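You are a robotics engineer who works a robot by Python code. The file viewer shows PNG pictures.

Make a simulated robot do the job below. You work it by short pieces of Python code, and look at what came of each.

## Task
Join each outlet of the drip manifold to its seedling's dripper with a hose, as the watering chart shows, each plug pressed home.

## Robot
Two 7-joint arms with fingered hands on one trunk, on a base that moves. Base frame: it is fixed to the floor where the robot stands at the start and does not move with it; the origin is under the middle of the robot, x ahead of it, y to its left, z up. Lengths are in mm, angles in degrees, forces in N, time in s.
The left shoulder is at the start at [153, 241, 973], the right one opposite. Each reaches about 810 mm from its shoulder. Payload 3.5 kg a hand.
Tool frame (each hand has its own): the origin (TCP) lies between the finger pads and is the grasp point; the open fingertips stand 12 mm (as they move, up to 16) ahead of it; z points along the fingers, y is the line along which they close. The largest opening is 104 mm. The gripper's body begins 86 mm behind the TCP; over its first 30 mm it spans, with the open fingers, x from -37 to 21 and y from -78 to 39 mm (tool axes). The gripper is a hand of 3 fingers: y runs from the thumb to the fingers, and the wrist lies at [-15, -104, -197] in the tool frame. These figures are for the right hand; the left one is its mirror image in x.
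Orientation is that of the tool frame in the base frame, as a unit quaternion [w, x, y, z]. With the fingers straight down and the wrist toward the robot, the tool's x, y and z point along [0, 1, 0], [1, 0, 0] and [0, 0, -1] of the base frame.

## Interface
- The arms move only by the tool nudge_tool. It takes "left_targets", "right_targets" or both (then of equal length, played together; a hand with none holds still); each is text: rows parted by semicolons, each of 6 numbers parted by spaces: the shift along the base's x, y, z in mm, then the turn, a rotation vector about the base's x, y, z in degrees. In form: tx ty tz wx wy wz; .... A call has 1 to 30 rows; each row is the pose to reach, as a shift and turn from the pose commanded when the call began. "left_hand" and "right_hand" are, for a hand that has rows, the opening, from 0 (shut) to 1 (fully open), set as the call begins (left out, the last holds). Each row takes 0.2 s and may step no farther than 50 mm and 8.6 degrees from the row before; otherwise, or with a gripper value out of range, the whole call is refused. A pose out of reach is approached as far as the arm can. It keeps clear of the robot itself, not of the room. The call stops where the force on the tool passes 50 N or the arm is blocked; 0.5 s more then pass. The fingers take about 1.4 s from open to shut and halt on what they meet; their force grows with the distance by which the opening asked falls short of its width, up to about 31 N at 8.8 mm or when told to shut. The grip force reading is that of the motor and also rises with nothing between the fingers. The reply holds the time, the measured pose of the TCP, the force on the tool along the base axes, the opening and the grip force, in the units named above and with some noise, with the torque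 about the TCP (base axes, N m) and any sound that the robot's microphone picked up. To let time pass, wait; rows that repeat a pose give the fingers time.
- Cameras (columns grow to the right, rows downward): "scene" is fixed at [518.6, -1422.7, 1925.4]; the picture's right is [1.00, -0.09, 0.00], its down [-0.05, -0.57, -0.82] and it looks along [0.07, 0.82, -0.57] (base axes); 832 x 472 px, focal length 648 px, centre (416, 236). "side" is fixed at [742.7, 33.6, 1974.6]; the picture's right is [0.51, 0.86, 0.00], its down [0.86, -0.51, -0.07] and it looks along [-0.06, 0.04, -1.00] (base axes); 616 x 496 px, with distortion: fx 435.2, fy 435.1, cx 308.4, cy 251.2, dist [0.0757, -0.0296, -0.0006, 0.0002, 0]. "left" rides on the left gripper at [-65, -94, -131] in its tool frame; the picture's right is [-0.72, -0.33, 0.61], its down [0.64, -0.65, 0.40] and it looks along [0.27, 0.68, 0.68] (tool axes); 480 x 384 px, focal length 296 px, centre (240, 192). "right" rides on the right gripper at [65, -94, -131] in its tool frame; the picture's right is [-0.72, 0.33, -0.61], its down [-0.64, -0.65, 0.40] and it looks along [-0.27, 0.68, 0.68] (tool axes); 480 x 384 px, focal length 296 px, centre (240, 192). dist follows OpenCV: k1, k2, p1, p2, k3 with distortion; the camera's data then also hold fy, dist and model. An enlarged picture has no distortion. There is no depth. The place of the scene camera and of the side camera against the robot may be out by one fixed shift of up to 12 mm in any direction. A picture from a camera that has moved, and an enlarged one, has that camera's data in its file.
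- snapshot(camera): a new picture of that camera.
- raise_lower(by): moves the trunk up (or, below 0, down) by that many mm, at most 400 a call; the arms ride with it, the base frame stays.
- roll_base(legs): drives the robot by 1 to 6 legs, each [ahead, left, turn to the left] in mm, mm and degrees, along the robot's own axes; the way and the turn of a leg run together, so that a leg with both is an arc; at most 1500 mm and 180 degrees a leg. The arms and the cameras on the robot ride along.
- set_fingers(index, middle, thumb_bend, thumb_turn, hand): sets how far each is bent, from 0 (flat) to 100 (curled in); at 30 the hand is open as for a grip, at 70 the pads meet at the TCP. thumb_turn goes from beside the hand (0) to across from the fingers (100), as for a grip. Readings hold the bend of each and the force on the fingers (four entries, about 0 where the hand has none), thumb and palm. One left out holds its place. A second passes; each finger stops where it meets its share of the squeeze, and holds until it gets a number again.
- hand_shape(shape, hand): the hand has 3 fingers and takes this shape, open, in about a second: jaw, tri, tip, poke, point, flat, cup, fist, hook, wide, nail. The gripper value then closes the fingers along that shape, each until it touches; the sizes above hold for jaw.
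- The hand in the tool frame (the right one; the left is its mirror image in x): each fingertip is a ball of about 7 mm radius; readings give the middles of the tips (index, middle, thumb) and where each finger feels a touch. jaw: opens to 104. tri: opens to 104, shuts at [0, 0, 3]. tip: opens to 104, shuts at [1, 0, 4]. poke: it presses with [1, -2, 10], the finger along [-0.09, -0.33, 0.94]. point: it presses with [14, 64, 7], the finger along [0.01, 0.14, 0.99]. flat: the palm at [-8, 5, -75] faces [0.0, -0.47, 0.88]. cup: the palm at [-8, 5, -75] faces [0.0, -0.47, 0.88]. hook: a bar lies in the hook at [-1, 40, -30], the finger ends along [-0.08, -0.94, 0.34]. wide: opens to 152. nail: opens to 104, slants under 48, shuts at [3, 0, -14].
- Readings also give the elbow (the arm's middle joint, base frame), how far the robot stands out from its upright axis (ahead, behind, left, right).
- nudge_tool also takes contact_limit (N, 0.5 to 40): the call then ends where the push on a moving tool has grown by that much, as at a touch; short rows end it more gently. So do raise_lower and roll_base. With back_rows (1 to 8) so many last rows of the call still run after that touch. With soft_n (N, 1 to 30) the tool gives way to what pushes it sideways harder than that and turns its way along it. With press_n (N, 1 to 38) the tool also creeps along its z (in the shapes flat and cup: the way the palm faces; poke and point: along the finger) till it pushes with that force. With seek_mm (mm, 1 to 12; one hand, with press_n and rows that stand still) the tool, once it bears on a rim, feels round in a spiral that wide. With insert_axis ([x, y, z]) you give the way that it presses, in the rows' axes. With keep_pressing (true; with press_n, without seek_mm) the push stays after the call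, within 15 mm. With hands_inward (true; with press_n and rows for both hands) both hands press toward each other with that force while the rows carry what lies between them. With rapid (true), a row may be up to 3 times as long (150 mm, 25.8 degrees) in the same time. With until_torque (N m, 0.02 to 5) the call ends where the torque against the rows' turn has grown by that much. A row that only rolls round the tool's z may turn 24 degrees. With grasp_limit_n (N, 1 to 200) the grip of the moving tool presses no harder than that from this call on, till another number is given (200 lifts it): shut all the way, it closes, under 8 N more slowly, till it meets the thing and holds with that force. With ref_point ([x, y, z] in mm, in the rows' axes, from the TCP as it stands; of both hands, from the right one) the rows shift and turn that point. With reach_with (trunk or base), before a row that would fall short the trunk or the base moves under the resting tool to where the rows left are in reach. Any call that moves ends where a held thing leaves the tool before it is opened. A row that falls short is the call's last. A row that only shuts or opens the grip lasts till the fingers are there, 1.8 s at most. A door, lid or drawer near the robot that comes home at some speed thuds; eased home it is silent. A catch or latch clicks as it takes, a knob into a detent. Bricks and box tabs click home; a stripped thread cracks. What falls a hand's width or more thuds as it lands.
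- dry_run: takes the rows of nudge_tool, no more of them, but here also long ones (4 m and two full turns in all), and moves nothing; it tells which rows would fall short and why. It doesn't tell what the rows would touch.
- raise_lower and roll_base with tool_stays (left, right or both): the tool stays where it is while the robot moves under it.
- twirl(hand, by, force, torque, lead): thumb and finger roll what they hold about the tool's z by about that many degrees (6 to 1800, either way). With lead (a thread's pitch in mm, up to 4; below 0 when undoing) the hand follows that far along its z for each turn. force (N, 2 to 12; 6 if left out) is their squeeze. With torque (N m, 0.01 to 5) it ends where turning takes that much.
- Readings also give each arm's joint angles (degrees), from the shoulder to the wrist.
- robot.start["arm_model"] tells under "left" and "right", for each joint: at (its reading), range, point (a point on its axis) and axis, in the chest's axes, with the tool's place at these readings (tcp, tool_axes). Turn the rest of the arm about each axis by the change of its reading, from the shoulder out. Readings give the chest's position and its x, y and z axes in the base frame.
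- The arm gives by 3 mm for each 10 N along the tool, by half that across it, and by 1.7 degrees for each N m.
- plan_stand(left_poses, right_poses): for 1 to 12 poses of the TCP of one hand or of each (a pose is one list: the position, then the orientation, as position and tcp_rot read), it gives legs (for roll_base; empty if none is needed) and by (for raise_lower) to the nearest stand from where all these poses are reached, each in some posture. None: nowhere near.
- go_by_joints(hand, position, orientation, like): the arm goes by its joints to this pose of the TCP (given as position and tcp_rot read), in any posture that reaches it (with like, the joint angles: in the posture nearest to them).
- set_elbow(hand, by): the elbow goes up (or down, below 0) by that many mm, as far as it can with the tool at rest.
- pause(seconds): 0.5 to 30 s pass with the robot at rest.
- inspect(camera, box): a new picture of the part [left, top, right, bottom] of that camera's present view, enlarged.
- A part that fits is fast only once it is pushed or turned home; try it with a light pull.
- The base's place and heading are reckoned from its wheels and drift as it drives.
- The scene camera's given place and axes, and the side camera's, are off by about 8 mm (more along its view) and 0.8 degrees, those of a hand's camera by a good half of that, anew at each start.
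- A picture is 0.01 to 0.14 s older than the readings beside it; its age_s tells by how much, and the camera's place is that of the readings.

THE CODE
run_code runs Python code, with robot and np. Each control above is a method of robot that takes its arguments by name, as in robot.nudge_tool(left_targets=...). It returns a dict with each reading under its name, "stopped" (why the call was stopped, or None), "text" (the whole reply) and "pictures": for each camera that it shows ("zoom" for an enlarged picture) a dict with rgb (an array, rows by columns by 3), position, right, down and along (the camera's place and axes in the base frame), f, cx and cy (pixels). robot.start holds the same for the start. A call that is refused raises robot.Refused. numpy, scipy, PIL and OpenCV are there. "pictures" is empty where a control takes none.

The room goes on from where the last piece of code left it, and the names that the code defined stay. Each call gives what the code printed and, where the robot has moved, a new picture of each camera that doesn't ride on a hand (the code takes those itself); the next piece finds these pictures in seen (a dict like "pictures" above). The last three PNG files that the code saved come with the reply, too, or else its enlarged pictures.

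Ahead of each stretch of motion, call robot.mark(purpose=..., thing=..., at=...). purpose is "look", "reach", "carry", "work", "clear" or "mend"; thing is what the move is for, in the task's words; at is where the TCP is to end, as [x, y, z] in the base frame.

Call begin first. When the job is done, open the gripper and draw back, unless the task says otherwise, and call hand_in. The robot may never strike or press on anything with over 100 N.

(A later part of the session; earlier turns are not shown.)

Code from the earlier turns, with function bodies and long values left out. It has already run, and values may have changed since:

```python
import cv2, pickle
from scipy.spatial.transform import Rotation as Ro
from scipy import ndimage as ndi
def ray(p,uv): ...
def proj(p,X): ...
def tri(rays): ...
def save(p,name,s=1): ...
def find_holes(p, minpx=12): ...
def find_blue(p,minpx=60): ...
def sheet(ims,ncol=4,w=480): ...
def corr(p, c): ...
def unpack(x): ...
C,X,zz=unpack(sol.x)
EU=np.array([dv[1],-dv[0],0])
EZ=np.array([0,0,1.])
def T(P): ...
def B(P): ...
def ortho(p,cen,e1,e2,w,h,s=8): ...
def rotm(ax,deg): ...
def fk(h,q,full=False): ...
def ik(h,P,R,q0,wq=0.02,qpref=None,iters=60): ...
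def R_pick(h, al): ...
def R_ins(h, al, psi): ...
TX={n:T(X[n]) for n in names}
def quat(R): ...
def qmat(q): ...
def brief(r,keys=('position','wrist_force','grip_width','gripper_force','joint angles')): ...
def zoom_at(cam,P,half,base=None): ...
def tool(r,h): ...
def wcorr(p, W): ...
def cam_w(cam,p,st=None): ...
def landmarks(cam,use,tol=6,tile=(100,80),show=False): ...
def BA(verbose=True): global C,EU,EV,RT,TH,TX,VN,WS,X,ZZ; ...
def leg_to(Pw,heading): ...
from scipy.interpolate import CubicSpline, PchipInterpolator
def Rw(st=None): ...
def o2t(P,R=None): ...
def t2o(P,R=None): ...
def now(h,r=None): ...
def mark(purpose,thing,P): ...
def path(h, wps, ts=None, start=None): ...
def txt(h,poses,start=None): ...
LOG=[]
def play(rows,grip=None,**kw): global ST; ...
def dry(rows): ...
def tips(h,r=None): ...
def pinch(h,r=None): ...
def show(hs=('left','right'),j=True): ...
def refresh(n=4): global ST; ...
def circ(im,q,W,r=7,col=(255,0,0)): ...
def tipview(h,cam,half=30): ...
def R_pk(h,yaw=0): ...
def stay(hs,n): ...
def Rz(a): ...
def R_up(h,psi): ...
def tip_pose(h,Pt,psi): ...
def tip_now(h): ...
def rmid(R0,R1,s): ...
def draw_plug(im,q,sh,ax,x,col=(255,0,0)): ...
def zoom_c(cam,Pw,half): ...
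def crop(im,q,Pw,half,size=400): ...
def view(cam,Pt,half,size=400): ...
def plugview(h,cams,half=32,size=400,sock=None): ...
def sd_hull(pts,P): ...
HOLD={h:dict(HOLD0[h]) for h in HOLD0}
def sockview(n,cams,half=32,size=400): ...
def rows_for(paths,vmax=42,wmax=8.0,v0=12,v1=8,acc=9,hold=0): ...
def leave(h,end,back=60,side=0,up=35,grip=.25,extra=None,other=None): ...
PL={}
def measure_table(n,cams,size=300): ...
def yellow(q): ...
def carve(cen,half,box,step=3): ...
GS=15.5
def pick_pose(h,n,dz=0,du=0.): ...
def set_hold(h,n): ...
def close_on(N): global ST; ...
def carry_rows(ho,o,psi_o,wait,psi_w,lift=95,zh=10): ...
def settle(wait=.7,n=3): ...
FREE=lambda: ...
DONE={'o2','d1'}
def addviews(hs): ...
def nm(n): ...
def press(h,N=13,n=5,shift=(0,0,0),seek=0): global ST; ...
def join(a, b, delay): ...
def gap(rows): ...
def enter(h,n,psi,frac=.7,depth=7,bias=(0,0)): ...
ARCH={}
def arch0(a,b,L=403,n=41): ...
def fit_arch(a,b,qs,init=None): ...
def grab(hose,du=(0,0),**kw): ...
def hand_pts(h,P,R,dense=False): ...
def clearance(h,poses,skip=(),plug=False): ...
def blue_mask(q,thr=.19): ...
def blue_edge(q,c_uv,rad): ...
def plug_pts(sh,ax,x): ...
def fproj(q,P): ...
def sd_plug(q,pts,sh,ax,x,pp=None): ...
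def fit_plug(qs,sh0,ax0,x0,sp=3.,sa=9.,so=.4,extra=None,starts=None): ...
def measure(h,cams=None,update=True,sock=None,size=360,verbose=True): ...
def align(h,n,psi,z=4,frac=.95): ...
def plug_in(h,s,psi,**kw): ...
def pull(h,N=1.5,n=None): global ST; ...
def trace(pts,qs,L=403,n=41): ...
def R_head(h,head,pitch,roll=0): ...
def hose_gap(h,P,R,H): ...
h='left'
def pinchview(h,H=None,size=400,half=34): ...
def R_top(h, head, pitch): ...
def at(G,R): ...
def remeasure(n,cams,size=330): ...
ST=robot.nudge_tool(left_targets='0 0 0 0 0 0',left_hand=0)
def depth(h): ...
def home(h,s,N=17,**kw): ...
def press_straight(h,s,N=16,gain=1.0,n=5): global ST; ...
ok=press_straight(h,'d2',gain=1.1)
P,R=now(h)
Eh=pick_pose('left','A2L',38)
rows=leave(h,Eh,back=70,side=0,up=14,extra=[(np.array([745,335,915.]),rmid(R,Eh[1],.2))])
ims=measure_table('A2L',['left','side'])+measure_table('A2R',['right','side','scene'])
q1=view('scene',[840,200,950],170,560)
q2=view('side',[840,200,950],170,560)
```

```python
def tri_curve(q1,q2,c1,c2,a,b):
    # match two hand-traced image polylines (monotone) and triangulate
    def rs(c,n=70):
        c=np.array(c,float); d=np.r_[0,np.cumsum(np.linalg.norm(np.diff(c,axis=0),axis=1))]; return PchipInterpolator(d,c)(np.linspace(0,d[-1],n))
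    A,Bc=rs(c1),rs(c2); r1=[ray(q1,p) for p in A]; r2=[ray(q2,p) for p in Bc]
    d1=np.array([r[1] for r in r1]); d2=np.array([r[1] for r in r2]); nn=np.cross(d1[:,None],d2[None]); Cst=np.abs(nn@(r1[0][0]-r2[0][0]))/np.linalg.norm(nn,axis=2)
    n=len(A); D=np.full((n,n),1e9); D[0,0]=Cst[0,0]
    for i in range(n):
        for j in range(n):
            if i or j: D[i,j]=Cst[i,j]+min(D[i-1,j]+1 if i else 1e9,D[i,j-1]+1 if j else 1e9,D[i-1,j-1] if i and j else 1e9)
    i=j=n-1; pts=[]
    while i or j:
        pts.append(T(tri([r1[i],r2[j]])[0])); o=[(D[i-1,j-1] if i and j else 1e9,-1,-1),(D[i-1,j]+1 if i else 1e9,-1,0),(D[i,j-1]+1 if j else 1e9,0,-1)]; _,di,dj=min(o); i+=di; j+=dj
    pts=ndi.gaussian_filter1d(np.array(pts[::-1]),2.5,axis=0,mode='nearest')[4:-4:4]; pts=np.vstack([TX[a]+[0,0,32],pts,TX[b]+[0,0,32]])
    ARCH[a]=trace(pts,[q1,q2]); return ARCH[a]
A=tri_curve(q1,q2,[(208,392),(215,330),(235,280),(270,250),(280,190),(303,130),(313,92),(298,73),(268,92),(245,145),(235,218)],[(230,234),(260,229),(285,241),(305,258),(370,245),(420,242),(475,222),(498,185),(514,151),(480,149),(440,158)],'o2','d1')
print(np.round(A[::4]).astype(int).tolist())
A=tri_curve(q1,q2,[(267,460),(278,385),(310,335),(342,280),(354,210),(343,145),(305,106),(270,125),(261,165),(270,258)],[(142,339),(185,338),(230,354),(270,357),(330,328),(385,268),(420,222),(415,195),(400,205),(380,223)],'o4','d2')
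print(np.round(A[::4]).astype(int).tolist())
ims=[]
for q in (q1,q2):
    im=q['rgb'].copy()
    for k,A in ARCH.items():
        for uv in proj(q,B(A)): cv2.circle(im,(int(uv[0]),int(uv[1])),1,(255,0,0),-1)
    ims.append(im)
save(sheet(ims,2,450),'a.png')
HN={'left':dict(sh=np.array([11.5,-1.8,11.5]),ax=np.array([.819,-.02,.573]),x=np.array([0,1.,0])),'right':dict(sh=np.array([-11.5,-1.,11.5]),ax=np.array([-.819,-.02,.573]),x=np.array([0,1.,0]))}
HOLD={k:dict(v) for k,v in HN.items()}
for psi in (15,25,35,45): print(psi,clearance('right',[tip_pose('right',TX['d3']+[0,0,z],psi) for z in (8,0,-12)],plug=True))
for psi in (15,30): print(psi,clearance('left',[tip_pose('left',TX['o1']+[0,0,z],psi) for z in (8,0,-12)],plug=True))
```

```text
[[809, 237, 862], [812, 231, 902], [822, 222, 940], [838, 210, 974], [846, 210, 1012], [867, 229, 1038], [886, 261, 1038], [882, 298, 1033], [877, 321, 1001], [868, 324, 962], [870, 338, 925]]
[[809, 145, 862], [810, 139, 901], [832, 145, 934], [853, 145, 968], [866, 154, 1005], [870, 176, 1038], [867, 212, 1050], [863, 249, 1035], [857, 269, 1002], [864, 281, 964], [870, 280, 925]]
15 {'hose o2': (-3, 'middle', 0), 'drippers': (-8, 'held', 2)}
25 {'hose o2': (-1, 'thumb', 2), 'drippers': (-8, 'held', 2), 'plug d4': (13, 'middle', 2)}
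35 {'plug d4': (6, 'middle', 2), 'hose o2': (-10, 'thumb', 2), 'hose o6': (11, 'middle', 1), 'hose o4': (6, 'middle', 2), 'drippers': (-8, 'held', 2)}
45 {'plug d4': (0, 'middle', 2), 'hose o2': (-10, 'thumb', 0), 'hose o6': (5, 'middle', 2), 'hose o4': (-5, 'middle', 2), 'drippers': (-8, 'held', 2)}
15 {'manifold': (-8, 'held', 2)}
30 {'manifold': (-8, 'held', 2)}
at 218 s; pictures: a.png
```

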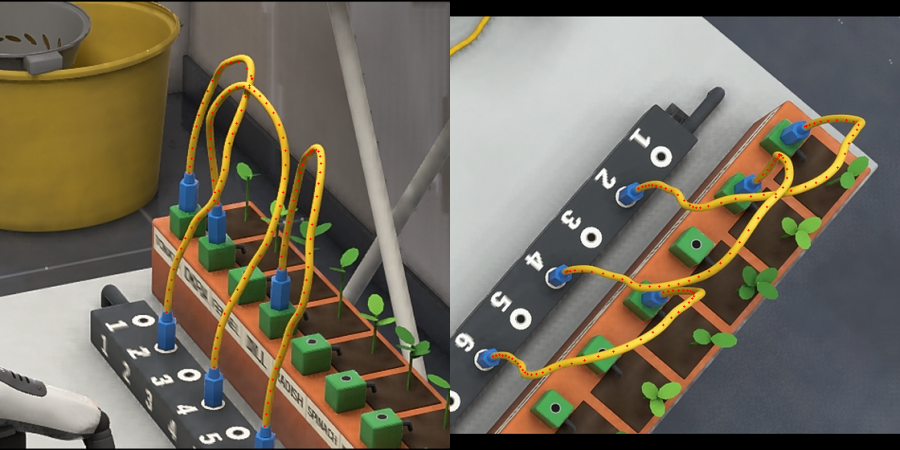

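```python
ZP=808.2
def touched(h): 
    t=ST.get(h+'_touch'); return bool(t) and any(x is not None for x in t)
def descend(hose,du=(0,0)):
    N={'left':hose+'L','right':hose+'R'}; D=dict(zip(N,du))
    rows=rows_for({h:path(h,[pick_pose(h,N[h],16,D[h]),pick_pose(h,N[h],0,D[h])]) for h in N},vmax=30,v0=14,v1=2,acc=5)
    mark('reach','both plugs of the next hose',rows['right'][-1][0])
    play(rows); settle(.5); show()
    return N
def check_pick(N):
    ims=[]; err={}
    for h,n in N.items():
        sh,ax=PL[n]; q=view(h,sh-10*ax,30,330); x=np.cross(B(ax),EZ)
        (s2,a2,x2),p,sd,k=fit_plug([q],B(sh),B(ax),x,sp=3,sa=2,starts=[(0,0)],extra=lambda sh,ax:np.array([ax[2]/.02]))
        im=q['rgb'].copy(); draw_plug(im,q,s2,a2,x2); P,R=now(h)
        for t in tips(h)[[0,2]]: circ(im,q,B(P+R@t),7,(0,255,0))
        ims.append(im); s2=T(s2); g=pinch(h); d=(s2-g)@ax; err[h]=(d,g-(s2-d*ax))
        print(h,'from shoulder',round(d,1),'pinch off axis',err[h][1],'sd',sd[:3],'touch',touched(h),'Fz',ST[h+'_wrist_force'][2])
    return ims,err
PL['A2L']=((PL['A2L'][0]+TX['A2L']+[0,14,0])/2,np.array([0,1.,0])); PL['A2R']=(PL['A2R'][0],np.array([0,-1.,0]))
N=descend('A2'); ims,err=check_pick(N); save(sheet(ims,2,330),'a.png')
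```

```text
t 219.6 stopped None {}
  l pinch [615.7 369.4 809.9] F [-0.4 -0.2  1.9] w 26.6 g 0.1 tips [[0.2, 20.6, 3.4], [1.5, -21.4, 3.7]] q [19, 25, -63, 117, -29, -106, 43]
  r pinch [617.2 -55.3 809.1] F [0.9 1.3 3.9] w 25.4 g 0.0 tips [[0.1, 18.5, 4.0], [-0.7, -18.8, 2.6]] q [34, 37, -78, 121, -13, -108, 58]
  cost 22 rivals []
left from shoulder 8.5 pinch off axis [ 5.1  0.  -3.2] sd [0.5 1.  0.6] touch True Fz 1.9
  cost 40 rivals []
right from shoulder 1.6 pinch off axis [ 9.2  0.  -4.8] sd [0.9 0.7 0.6] touch True Fz 3.9
at 220 s; pictures: scene, side, a.png
```

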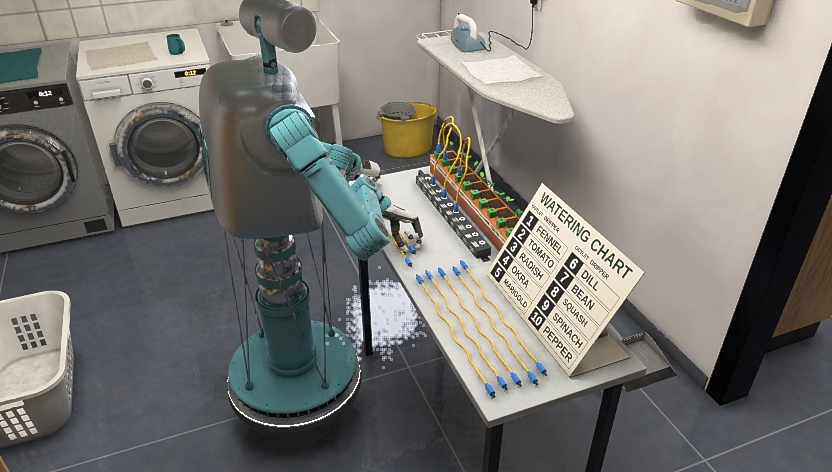

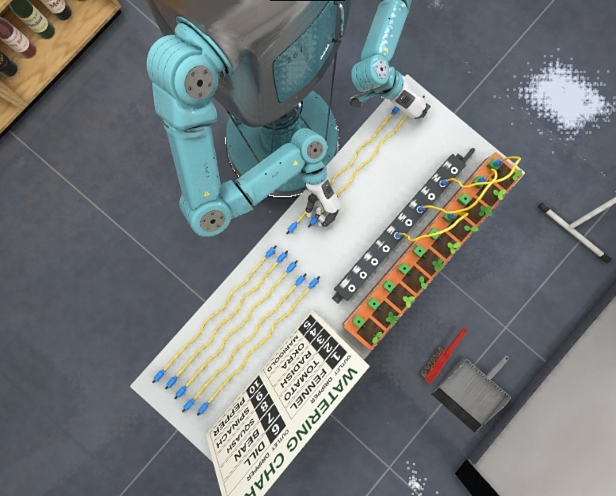

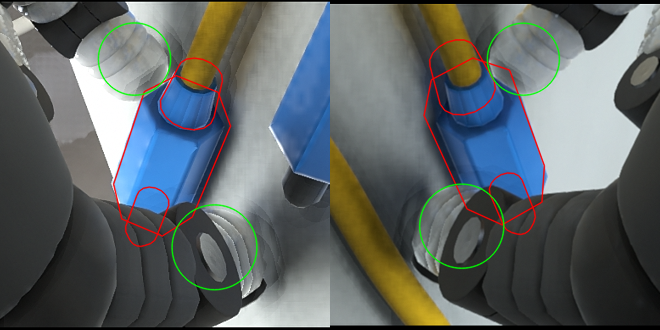

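```python
BLUE=[.19]
def blue_mask(q,thr=None):
    thr=thr or BLUE[0]
    rgb=q['rgb'].astype(float); sc=ndi.gaussian_filter((rgb[...,2]-rgb[...,0])/(rgb[...,2]+rgb[...,0]+25),1.0)
    s=q['rgb'].shape[0]/60; k=max(3,int(2.5*s)|1); mx=ndi.maximum_filter(sc,k)
    m=(sc>thr)&(sc>.45*mx)&(rgb[...,2]>rgb[...,1]); m=ndi.binary_opening(m,iterations=1)
    L,n=ndi.label(m); good=[i for i in range(1,n+1) if sc[L==i].max()>.27]
    return np.isin(L,good)
_mt=measure_table
def measure_table(*a,**k):
    BLUE[0]=.33
    try: return _mt(*a,**k)
    finally: BLUE[0]=.19
close_on(N)
rows=carry_rows('left','o1',30,[748,68,905],35,zh=10)
cl={h:clearance(h,rows[h],plug=True) for h in rows}; print(cl,min(gap(rows)))
save(sheet(plugview('left',['left'],size=300)+plugview('right',['right','scene'],size=300),3,300),'a.png')
```

```text
t 221.1 stopped None {}
  l pinch [613.5 369.1 809.4] F [0.7 0.2 1.6] w 7.5 g 21.7 tips [[-1.8, 9.7, 4.0], [0.8, -14.6, 3.8]]
  r pinch [615.9 -55.4 809.2] F [-0.2  0.2  1.5] w 10.8 g 28.6 tips [[1.0, 10.7, 3.3], [-1.4, -12.1, 1.8]]
left grip from shoulder 15.4 off axis [-1.2  0.  -0.5] w 7.5 forces [15.2, 0.0, 0.0, 0.1, 14.0, 0.0]
right grip from shoulder 14.8 off axis [1.9 0.  0.3] w 10.8 forces [29.5, 0.0, 0.0, 0.0, 28.9, 0.0]
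19 sep [419, 398, 372, 348, 324, 304, 285, 265, 243, 237]
{'left': {}, 'right': {}} 78
at 221 s; pictures: scene, side, a.png
```

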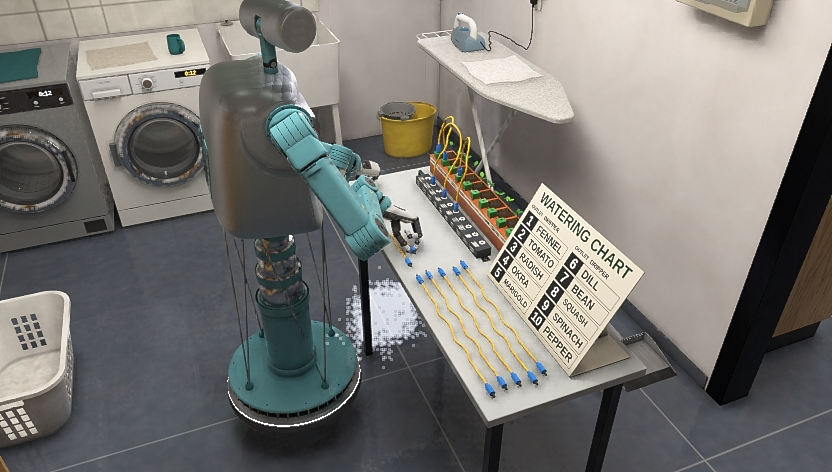

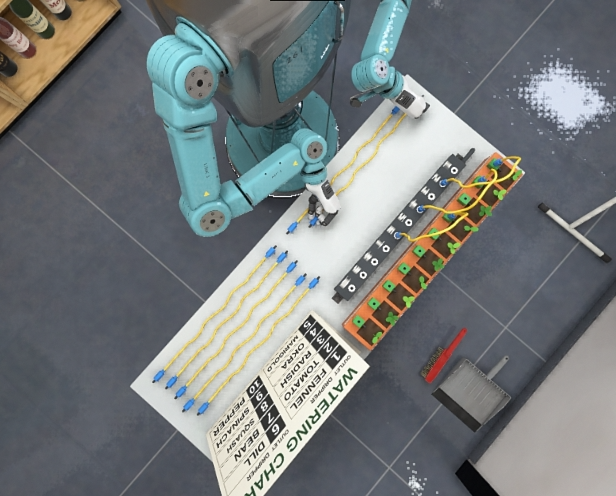

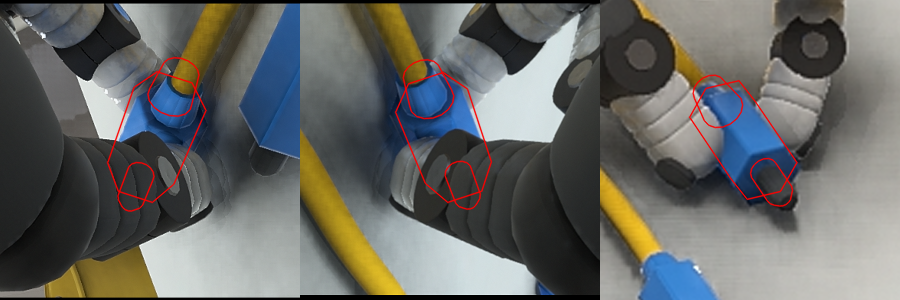

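```python
mark('carry','hose for outlet 1 and FENNEL',rows['left'][-1][0])
play(rows); settle(); show(); print(ST.get('heard'))
h='left'; ims=measure(h,sock='o1',size=330); depth(h); ims+=measure('right',size=330); depth('right'); save(sheet(ims,3,330),'a.png')
```

```text
t 225.4 stopped None {}
  l pinch [809.4 283.5 867. ] F [ 0.2  0.5 -0.3] w 8.7 g 13.5 tips [[-0.6, 9.6, 3.7], [-0.5, -14.3, 3.4]] q [19, 12, -43, 99, -38, -68, 132]
  r pinch [748.1  69.8 931.9] F [ 0.5 -0.5 -0.2] w 10.8 g 14.0 tips [[1.5, 11.4, 4.0], [0.2, -13.9, 3.3]] q [19, 24, -50, 122, -31, -81, 128]
None
  cost 70 rivals []
left views 3 shift [-2.4 -2.2 -1.3] sd [0.3 0.4 0.5 0.3 0.6 1. ] offs [-0.3 -0.1  0.3 -0.2 -0.2  0.1] tip [-1.8 -2.4  9.1] axis deg [-0.9 -0.8]
left grip: from shoulder 16.8 plug ahead of tips -0.5 w 8.7
  cost 29 rivals [(143, 9.4)]
right views 2 shift [ 1.4  1.5 -0.6] sd [0.4 0.3 0.6 0.4 0.7 1.4] offs [ 0.2 -0.1  0.1 -0.3] tip [749.4  69.1 905.1] axis deg [ 0.8 -1.3]
right grip: from shoulder 15.9 plug ahead of tips 1.2 w 10.8
at 225 s; pictures: scene, side, a.png
```

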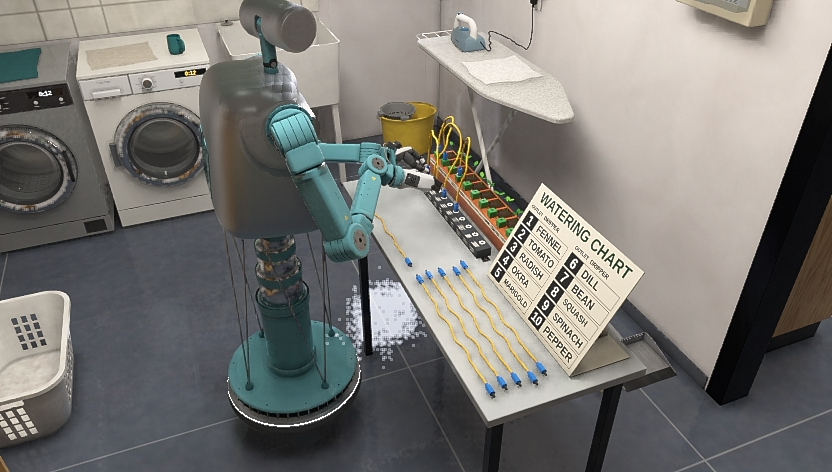

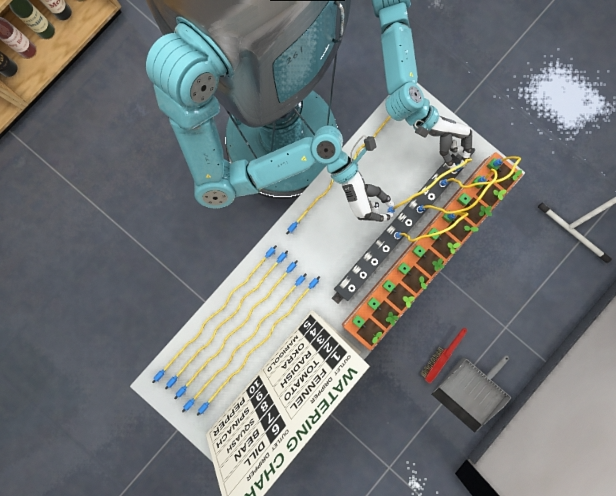

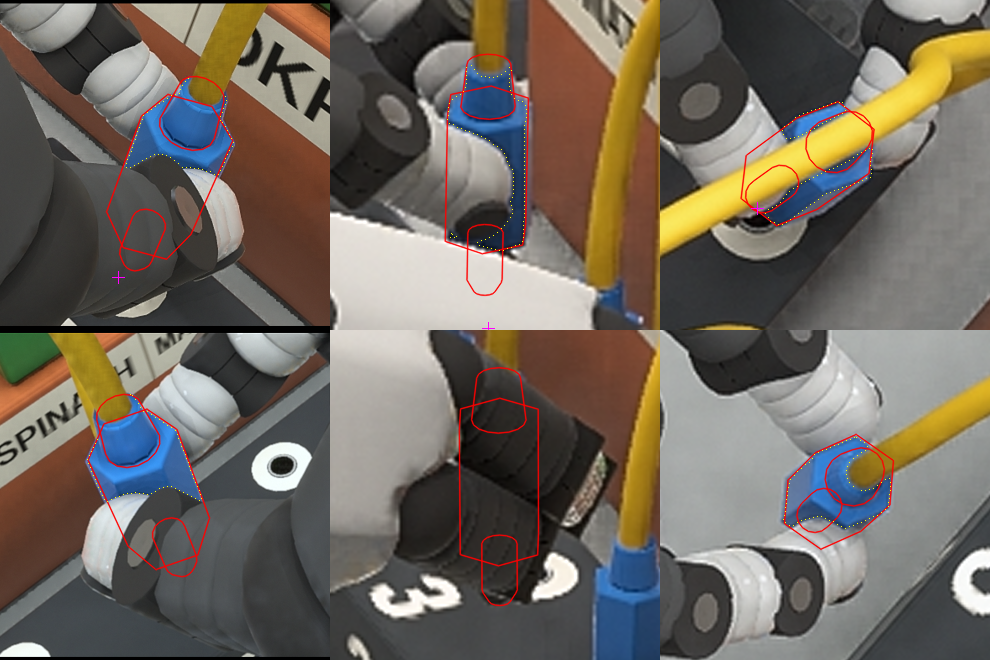

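```python
ok=plug_in('left','o1',30); print(ok)
save(sheet(sockview('o1',[h,'scene','side'],size=300),3,300),'a.png')
```

```text
t 226.9 stopped None {}
  l pinch [810.4 283.7 852.6] F [-0.7  0.3  3.8] w 9.2 g 26.7 tips [[-0.6, 9.6, 3.7], [-1.4, -14.1, 2.8]]
tip [-0.8 -2.  -5.8] None
press: None 228.2 heard snap
tip [ -0.6  -2.  -13.2] F [-1.9 -0.8 10.3]
pull: moved [-1.  -0.6  2.2] F [-0.3 -2.6 -3.8] None None
True
at 230 s; pictures: scene, side, a.png
```

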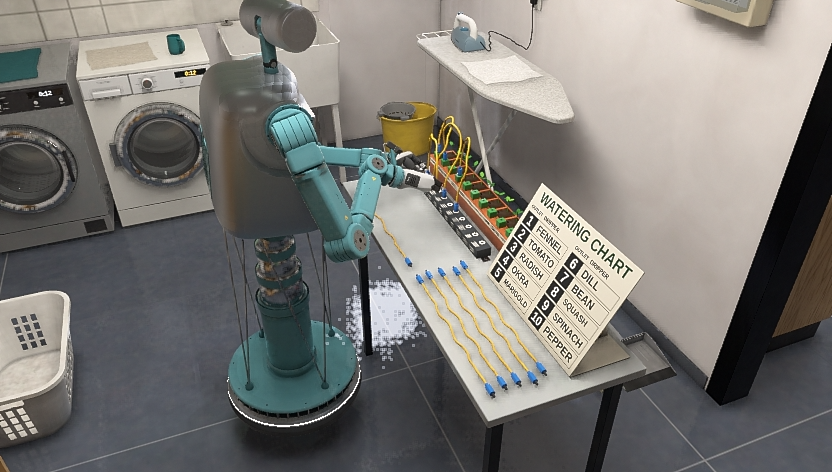

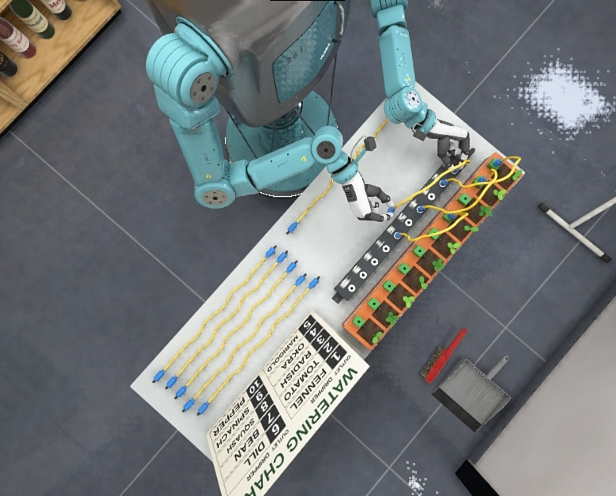

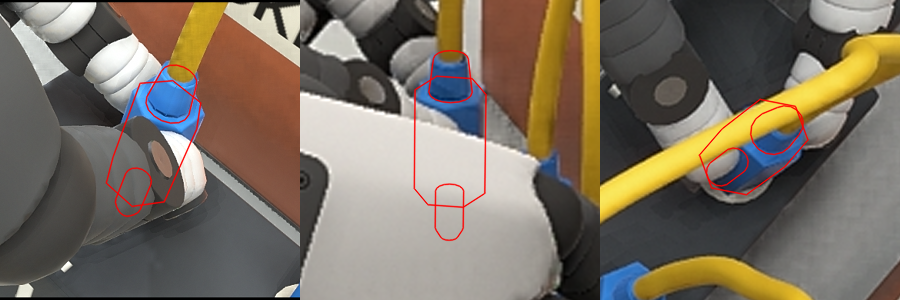

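```python
settle(.3)
ra=leave('left',pick_pose('left','A1L',35),back=65,side=15,up=35)
h='right'
rb=rows_for({h:path(h,[tip_pose(h,[765,150,914],33),tip_pose(h,[803,180,916],32)])},vmax=24,v1=5,v0=8)
rows=join(ra,rb,10); print(len(rows[h]),min(gap(rows)),clearance('left',rows['left'],skip=('o1',)),clearance(h,rows[h],plug=True)); d=dry(rows); print(d[:300])
if d.startswith('every'):
    mark('carry','plug into the FENNEL dripper',rows[h][-1][0])
    play(rows,grip={'left':.25}); settle(1.); show(); print(ST.get('heard'))
    ims=measure(h,size=300); depth(h); save(sheet(ims+sockview('o1',['scene','side'],size=300),5,280),'a.png')
    q1=view('scene',[830,220,960],140,480); q2=view('side',[830,220,960],140,480); a=robot.snapshot(camera=h)['pictures'][h]
    save(sheet([q1['rgb'],q2['rgb'],a['rgb']],3,480),'b.png')
```

```text
21 25 {} {}
every row is in reach
left fingertips at the last pose, as now bent (base frame): [[470.0, 475.0, 844.0], [465.0, 444.0, 900.0], [448.0, 469.0, 846.0]]
right fingertips at the last pose, as now bent (base frame): [[721.0, 402.0, 942.0], [673.0, 367.0, 970.0], [702.0, 416.0, 941.0]]
t 235.8 stopped None {}
  l pinch [582.7 318.4 844.1] F [-0.4 -0.2 -0.5] w 25.1 g 0.0 tips [[0.1, 20.2, 3.4], [-0.5, -21.1, 3.0]] q [8, 11, -58, 121, -46, -110, 28]
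  r pinch [802.5 179.9 942.2] F [-0.1 -0.5  0.2] w 11.1 g 13.6 tips [[1.5, 11.4, 4.0], [-0.6, -13.0, 2.8]] q [31, 1, -54, 99, -35, -85, 129]
None
  cost 1259 rivals [(126, 0.9)]
right views 2 shift [-6.6  3.3 26.3] sd [0.3 0.3 0.5 0.4 0.5 2. ] offs [ 0.5 -3.1  0.3 -3.9] tip [797.3 171.7 944.9] axis deg [  0.4 -27.4]
right grip: from shoulder -9.2 plug ahead of tips -9.2 w 11.1
at 236 s; pictures: scene, side, a.png, b.png
```

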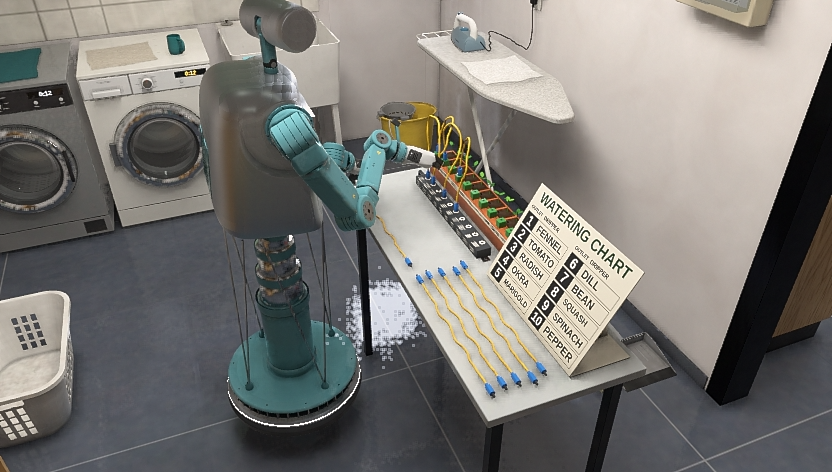

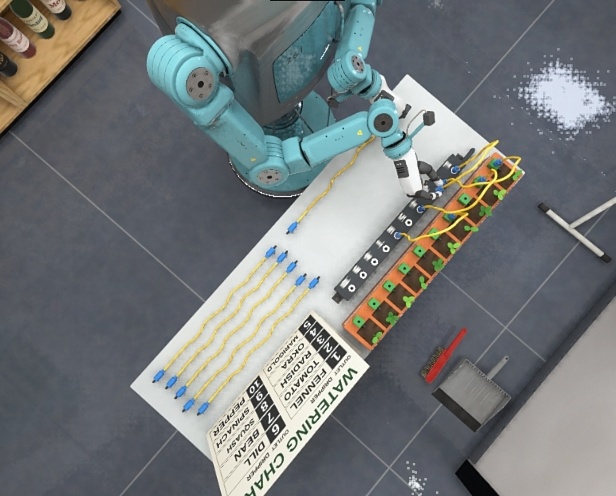

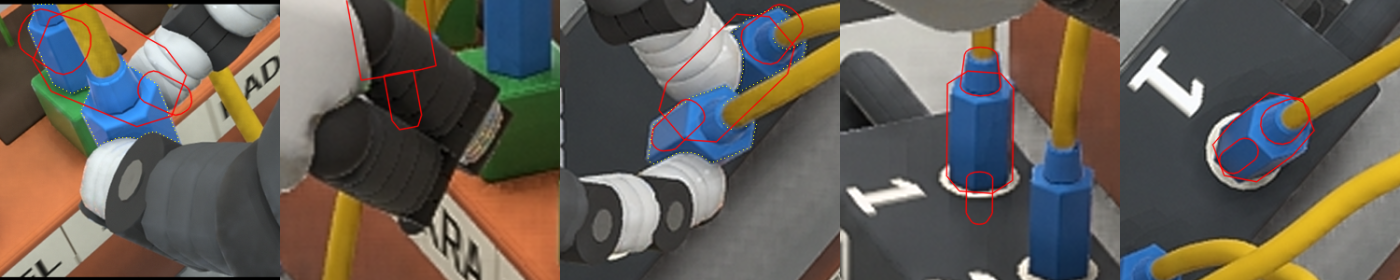

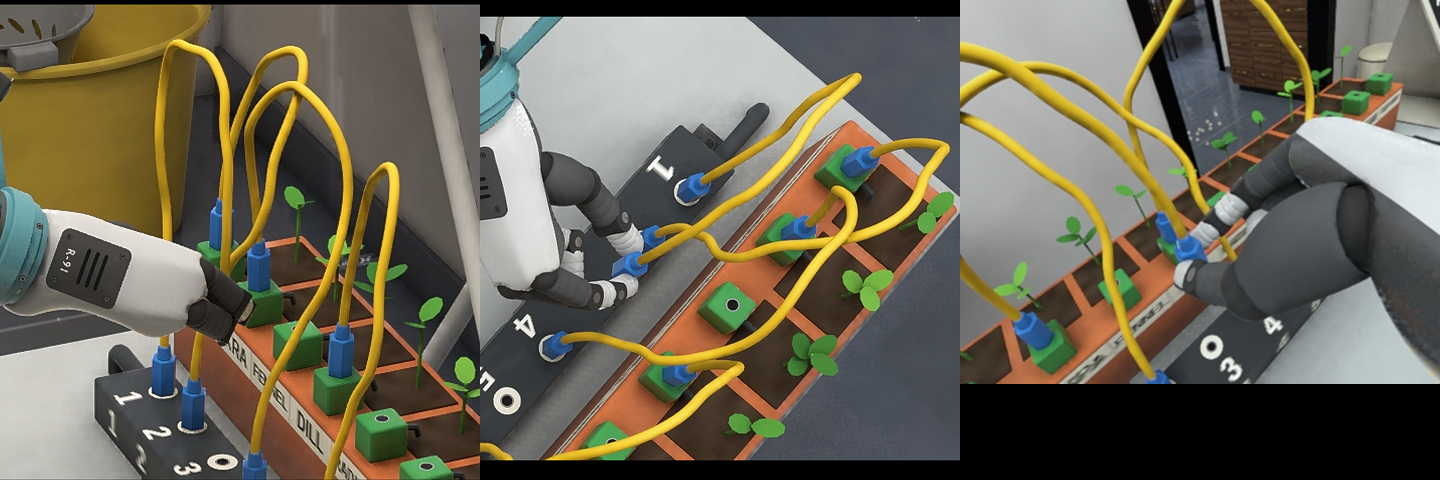

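```python
_be=blue_edge
def blue_edge(q,c_uv,rad):
    pts=_be(q,c_uv,rad)
    for n in DONE:
        if n in IGNORE or len(pts)==0: continue
        if (X[n]-q['position'])@q['along']<40: continue
        pts=pts[sd_plug(q,pts,X[n],np.array([0,0,-1.]),EU)>1.8]
    return pts
IGNORE=set()
HOLD[h]=dict(HN[h]); HOLD[h]['sh']=np.array([-12.,-1.,13.])
ims=measure(h,size=330); depth(h); print(HOLD[h]); save(sheet(ims,3,330),'a.png')
```

```text
cost 26 rivals [(5, 1.4), (5, 1.4)]
right views 2 shift [-0.3  0.8  0.6] sd [0.4 0.3 0.6 0.4 0.6 1.3] offs [ 0.1 -0.   0.  -0.1] tip [802.2 180.6 916.2] axis deg [-1.7 -0.9]
right grip: from shoulder 15.3 plug ahead of tips 1.3 w 11.1
{'sh': array([-11.7,  -1.5,  12.4]), 'ax': array([-0.8,  0. ,  0.5]), 'x': array([0., 1., 0.])}
at 236 s; pictures: a.png
```

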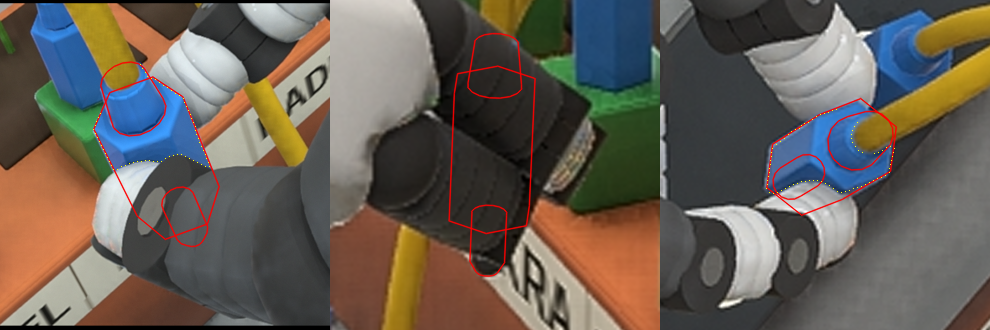

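```python
rows=rows_for({h:path(h,[tip_pose(h,[838,197,910],32),tip_pose(h,[858,212,905],32),tip_pose(h,TX['d3']+[0,0,7],32)])},vmax=12,wmax=4,v0=5,v1=3,acc=3); print(len(rows[h]),clearance(h,rows[h],plug=True))
mark('carry','plug into the FENNEL dripper',rows[h][-1][0])
play(rows); settle(1.2); show((h,)); print(ST.get('heard')); ims=measure(h,sock='d3',size=330); depth(h); save(sheet(ims,3,330),'a.png')
q1=view('scene',[840,220,960],140,480); q2=view('side',[840,220,960],140,480); a=robot.snapshot(camera=h)['pictures'][h]
save(sheet([q1['rgb'],q2['rgb'],a['rgb']],3,480),'b.png')
```

```text
9 {'hose o2': (-7, 'thumb', 6), 'hose o4': (6, 'middle', 4), 'plug d4': (13, 'middle', 8), 'hose o6': (13, 'middle', 8)}
t 238.0 stopped None {}
  r pinch [869.9 218.5 924.4] F [ 0.9  0.  -0.1] w 11.1 g 14.3 tips [[1.5, 11.4, 4.0], [-0.6, -13.0, 2.8]] q [46, -4, -62, 74, -28, -77, 144]
None
  cost 26 rivals []
right views 2 shift [-0.7  0.6  0.8] sd [0.4 0.3 0.6 0.4 0.6 1.3] offs [-0.2 -0.  -0.2  0.1] tip [-0.3 -1.4  6.6] axis deg [ 0.7 -0.5]
right grip: from shoulder 14.2 plug ahead of tips 0.6 w 11.1
at 238 s; pictures: scene, side, a.png, b.png
```

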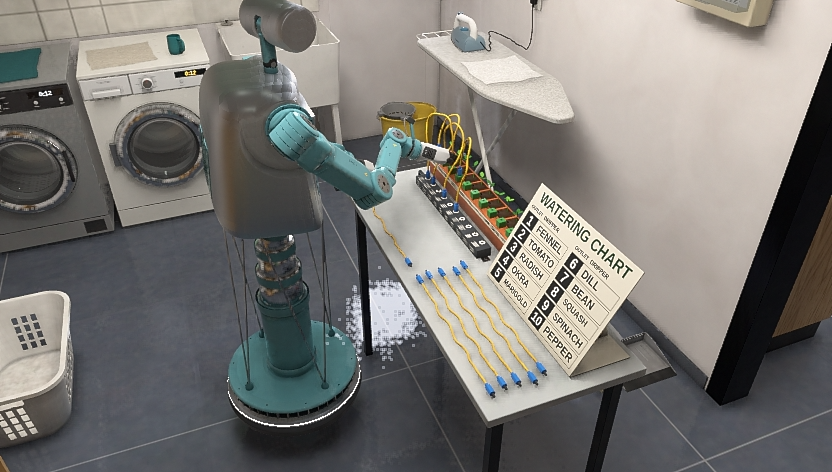

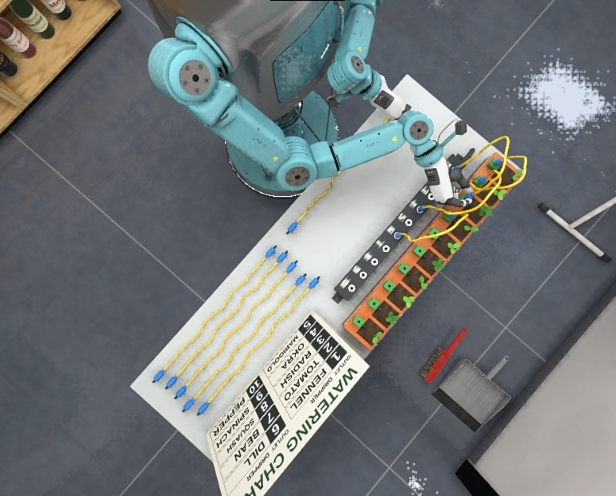

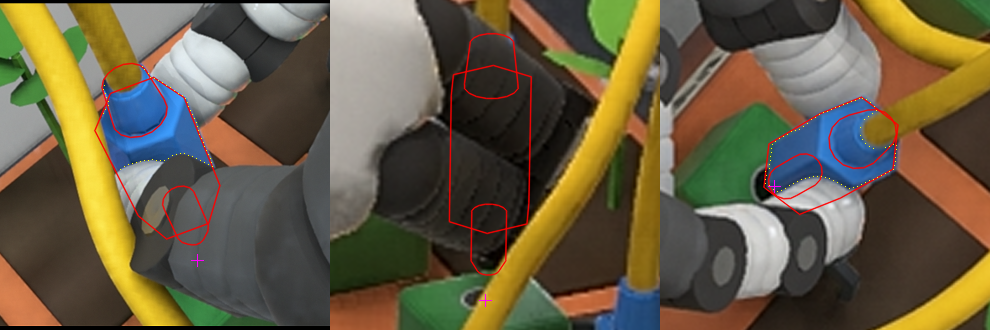

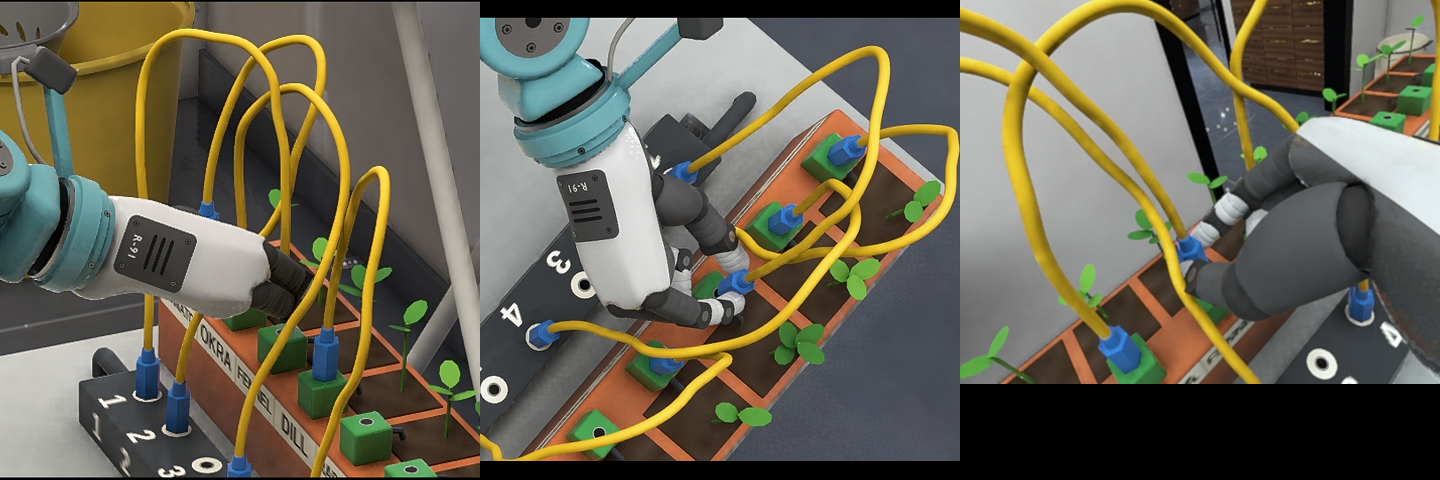

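```python
ok=plug_in('right','d3',32); print(ok)
save(sheet(sockview('d3',[h,'scene','side'],size=300),3,300),'a.png')
```

```text
t 239.6 stopped None {}
  r pinch [870.2 222.  914.8] F [-1.3  0.1  1.5] w 10.4 g 24.3 tips [[4.2, 11.0, 3.4], [0.0, -12.4, 2.8]]
tip [-0.8  2.  -4.6] None
press: None 240.9 heard snap
tip [ -0.4   1.2 -10.5] F [ 0.2 -1.3 10.6]
pull: moved [-0.7  0.7  0.8] F [ 0.5  0.3 -6.1] None None
True
at 242 s; pictures: scene, side, a.png
```

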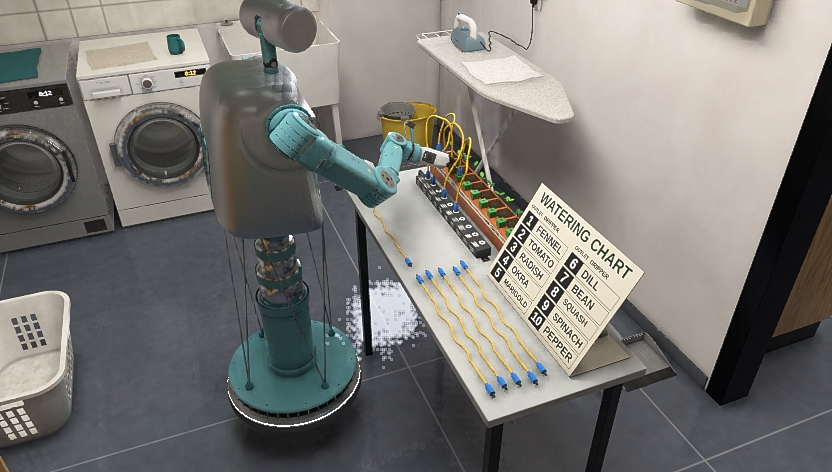

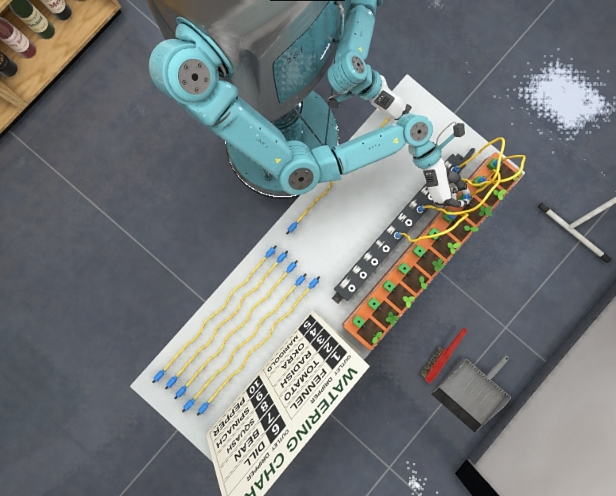

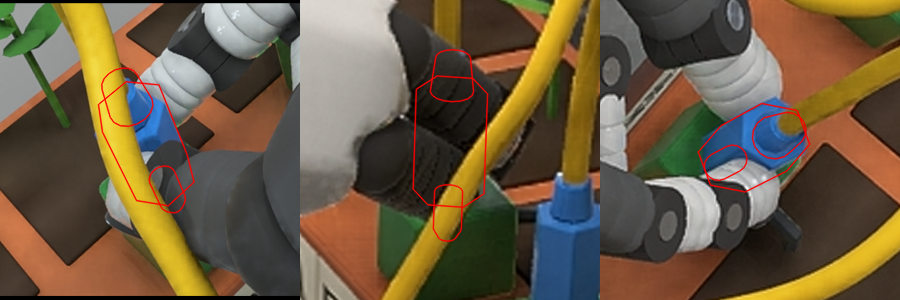

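```python
settle(.3); P,R=now(h); Eh=pick_pose('right','A1R',38)
rows=leave(h,Eh,back=85,side=0,up=22,extra=[(np.array([745,120,935.]),R),(np.array([670,10,915.]),rmid(R,Eh[1],.5))]); print(len(rows[h]),min(gap({'right':rows[h],'left':[now('left')]*len(rows[h])})))
mark('clear','plug in the FENNEL dripper',Eh[0])
play(rows,grip={h:.25}); settle(); show(); print(ST.get('heard'),now(h)[0]-Eh[0])
ims=measure_table('A1L',['left'])+measure_table('A1R',['right','side','scene'])
save(sheet(ims+sockview('d3',['scene','side'],size=300)+sockview('o2',['scene','side'],size=300),4,250),'a.png')
q1=view('scene',[840,190,950],170,560); q2=view('side',[840,190,950],170,560); save(sheet([q1['rgb'],q2['rgb']],2,560),'b.png')
```

```text
23 9
t 249.2 stopped None {}
  l pinch [582.9 317.8 844.8] F [-0.1 -0.4 -0.3] w 25.1 g 0.2 tips [[0.1, 20.2, 3.4], [-0.5, -21.1, 3.0]] q [9, 11, -58, 121, -46, -109, 28]
  r pinch [ 585.  -110.1  846.1] F [-0.4  0.   0. ] w 25.9 g 0.1 tips [[0.1, 20.8, 4.9], [0.7, -20.8, 3.5]] q [50, 52, -97, 136, -4, -110, 71]
None [ 0.7 -0.8  0.7]
  cost 36 rivals []
A1L views 1 shift [ 0.2 -0.5  0.6] axis [-0.3 -0.5] roll 15 sd [0.4 0.7 0.4 0.8 0.9 4.5] offs [0.4 0. ]
  cost 72 rivals []
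A1R views 3 shift [ 0.9  0.6 -1.3] axis [-0.6  0.8] roll -10 sd [0.3 0.3 0.3 0.4 0.4 1.6] offs [ 0.2  0.3 -0.1  0.2 -0.3 -0.8]
at 249 s; pictures: scene, side, a.png, b.png
```

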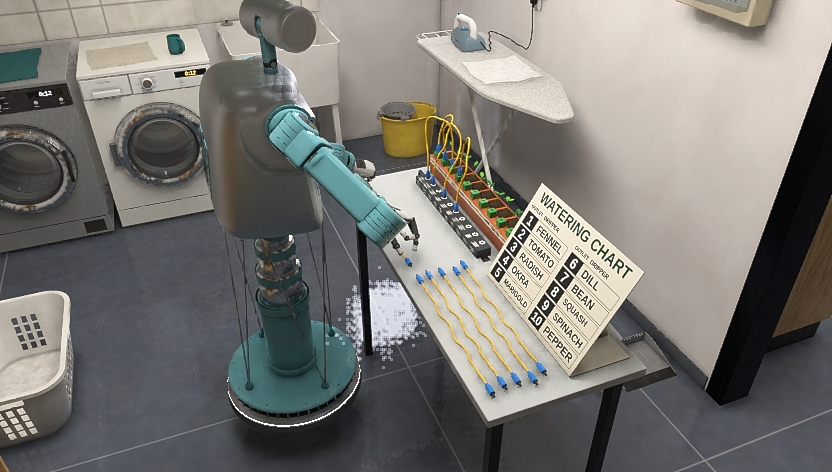

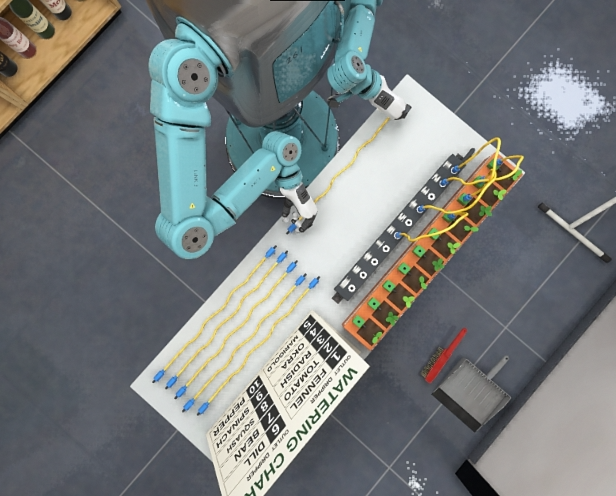

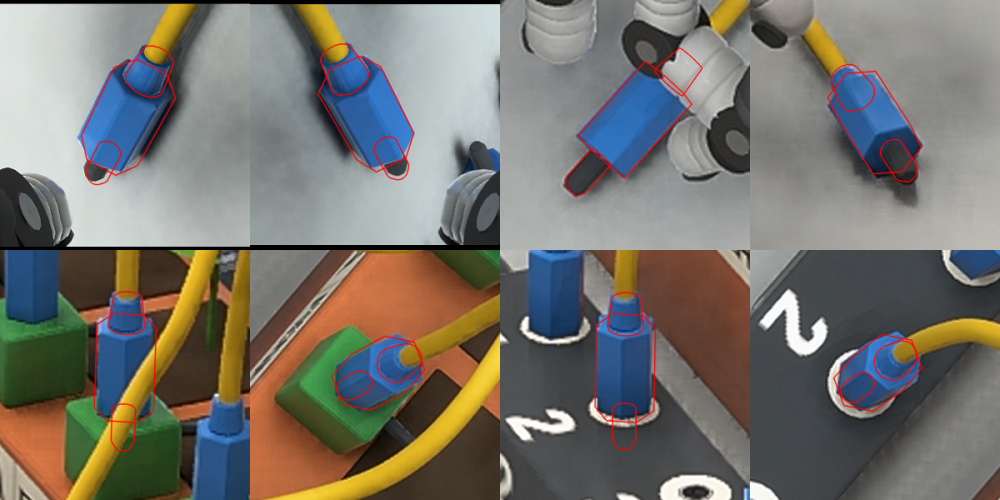

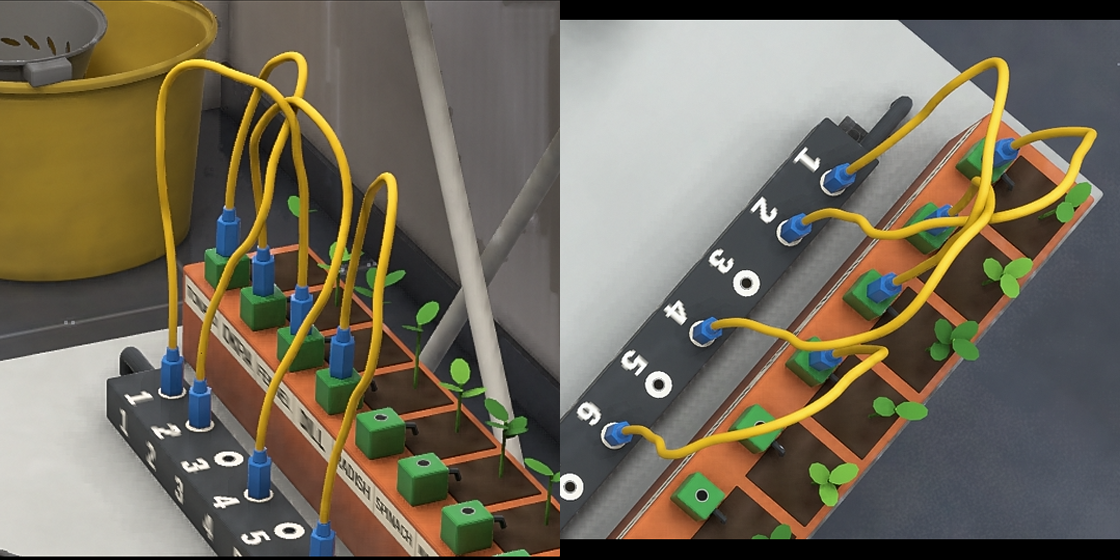

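```python
A=tri_curve(q1,q2,[(171,350),(165,220),(160,120),(172,75),(198,63),(250,80),(290,105),(299,150),(304,230),(302,290)],[(285,168),(345,130),(385,88),(430,63),(442,85),(428,160),(422,195),(395,235),(335,280)],'o1','d3')
for a,b in (('o2','d1'),('o4','d2'),('o6','d4')): fit_arch(a,b,[q1,q2],init=ARCH[a])
for k,A in ARCH.items(): print(k,np.round(A[::5]).astype(int).tolist())
HOLD={k:dict(v) for k,v in HN.items()}
for psi in (10,18,25): print('o3',psi,clearance('left',[tip_pose('left',TX['o3']+[0,0,z],psi) for z in (10,0,-12)]))
for psi in (15,25,35): print('d5',psi,clearance('right',[tip_pose('right',TX['d5']+[0,0,z],psi) for z in (8,0,-12)]))
for n,s in (('A1L',1),('A1R',-1)): PL[n]=(PL[n][0],np.array([0,s,0.]))
N=descend('A1')
for h in N: print(h,'touch',touched(h),'err',pinch(h)-(PL[N[h]][0]-GS*PL[N[h]][1]))
if all(touched(h) or ST[h+'_wrist_force'][2]>1.5 for h in N) and not ST['stopped']: close_on(N)
save(sheet(plugview('left',['left'],size=300)+plugview('right',['right','scene'],size=300),3,300),'a.png')
```

```text
o2 [[809, 237, 862], [813, 232, 912], [832, 223, 958], [844, 216, 1006], [869, 237, 1042], [889, 279, 1045], [885, 320, 1022], [871, 327, 974], [870, 338, 925]]
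o6 [[809, 53, 862], [815, 50, 912], [824, 38, 960], [829, 34, 1009], [846, 58, 1049], [865, 102, 1052], [873, 140, 1021], [875, 159, 975], [870, 163, 925]]
o4 [[809, 145, 862], [815, 141, 911], [844, 143, 952], [863, 150, 997], [869, 175, 1039], [865, 222, 1049], [856, 260, 1020], [862, 278, 974], [870, 280, 925]]
o1 [[809, 284, 862], [812, 293, 912], [811, 290, 964], [812, 297, 1013], [828, 293, 1050], [850, 249, 1052], [864, 220, 1023], [867, 215, 973], [870, 221, 925]]
o3 10 {'plug o2': (13, 'index', 2)}
o3 18 {'hose o2': (14, 'index', 0), 'plug o2': (11, 'index', 2)}
o3 25 {'plug o2': (7, 'middle', 2), 'hose o2': (11, 'index', 0)}
d5 15 {'hose o6': (8, 'middle', 2), 'hose o4': (3, 'thumb', 2)}
d5 25 {'hose o6': (-2, 'middle', 2), 'hose o4': (11, 'thumb', 2)}
d5 35 {'hose o6': (-10, 'middle', 2)}
t 250.5 stopped None {}
  l pinch [582.9 314.7 808.6] F [-0.7 -0.9  3.4] w 25.2 g 0.0 tips [[0.1, 20.2, 3.4], [0.0, -21.9, 2.4]] q [7, 11, -58, 115, -46, -104, 33]
  r pinch [ 583.1 -107.2  808.4] F [ 0.7 -0.4 -0.2] w 25.9 g 0.1 tips [[0.1, 20.8, 4.9], [0.7, -20.8, 3.5]] q [46, 50, -98, 129, -7, -106, 74]
left touch True err [-0.3 -2.4 -1.2]
right touch True err [-0.9  1.3  0.2]
t 252.0 stopped None {}
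  l pinch [583.3 316.  810.5] F [ 1.2 -2.1  4.1] w 6.3 g 30.7 tips [[-2.2, 9.3, 4.3], [6.3, -12.2, 1.4]]
  r pinch [ 584.5 -107.3  811.1] F [-0.5  0.3  0.7] w 8.7 g 30.7 tips [[0.8, 10.8, 3.6], [-0.2, -11.8, 1.5]]
left grip from shoulder 16.5 off axis [0.6 0.  0. ] w 6.3 forces [33.0, 0.1, 0.0, 0.0, 29.0, 0.0]
right grip from shoulder 16.2 off axis [0.7 0.  2.4] w 8.7 forces [27.9, 0.0, 0.0, 0.0, 28.6, 0.0]
at 252 s; pictures: scene, side, a.png
```

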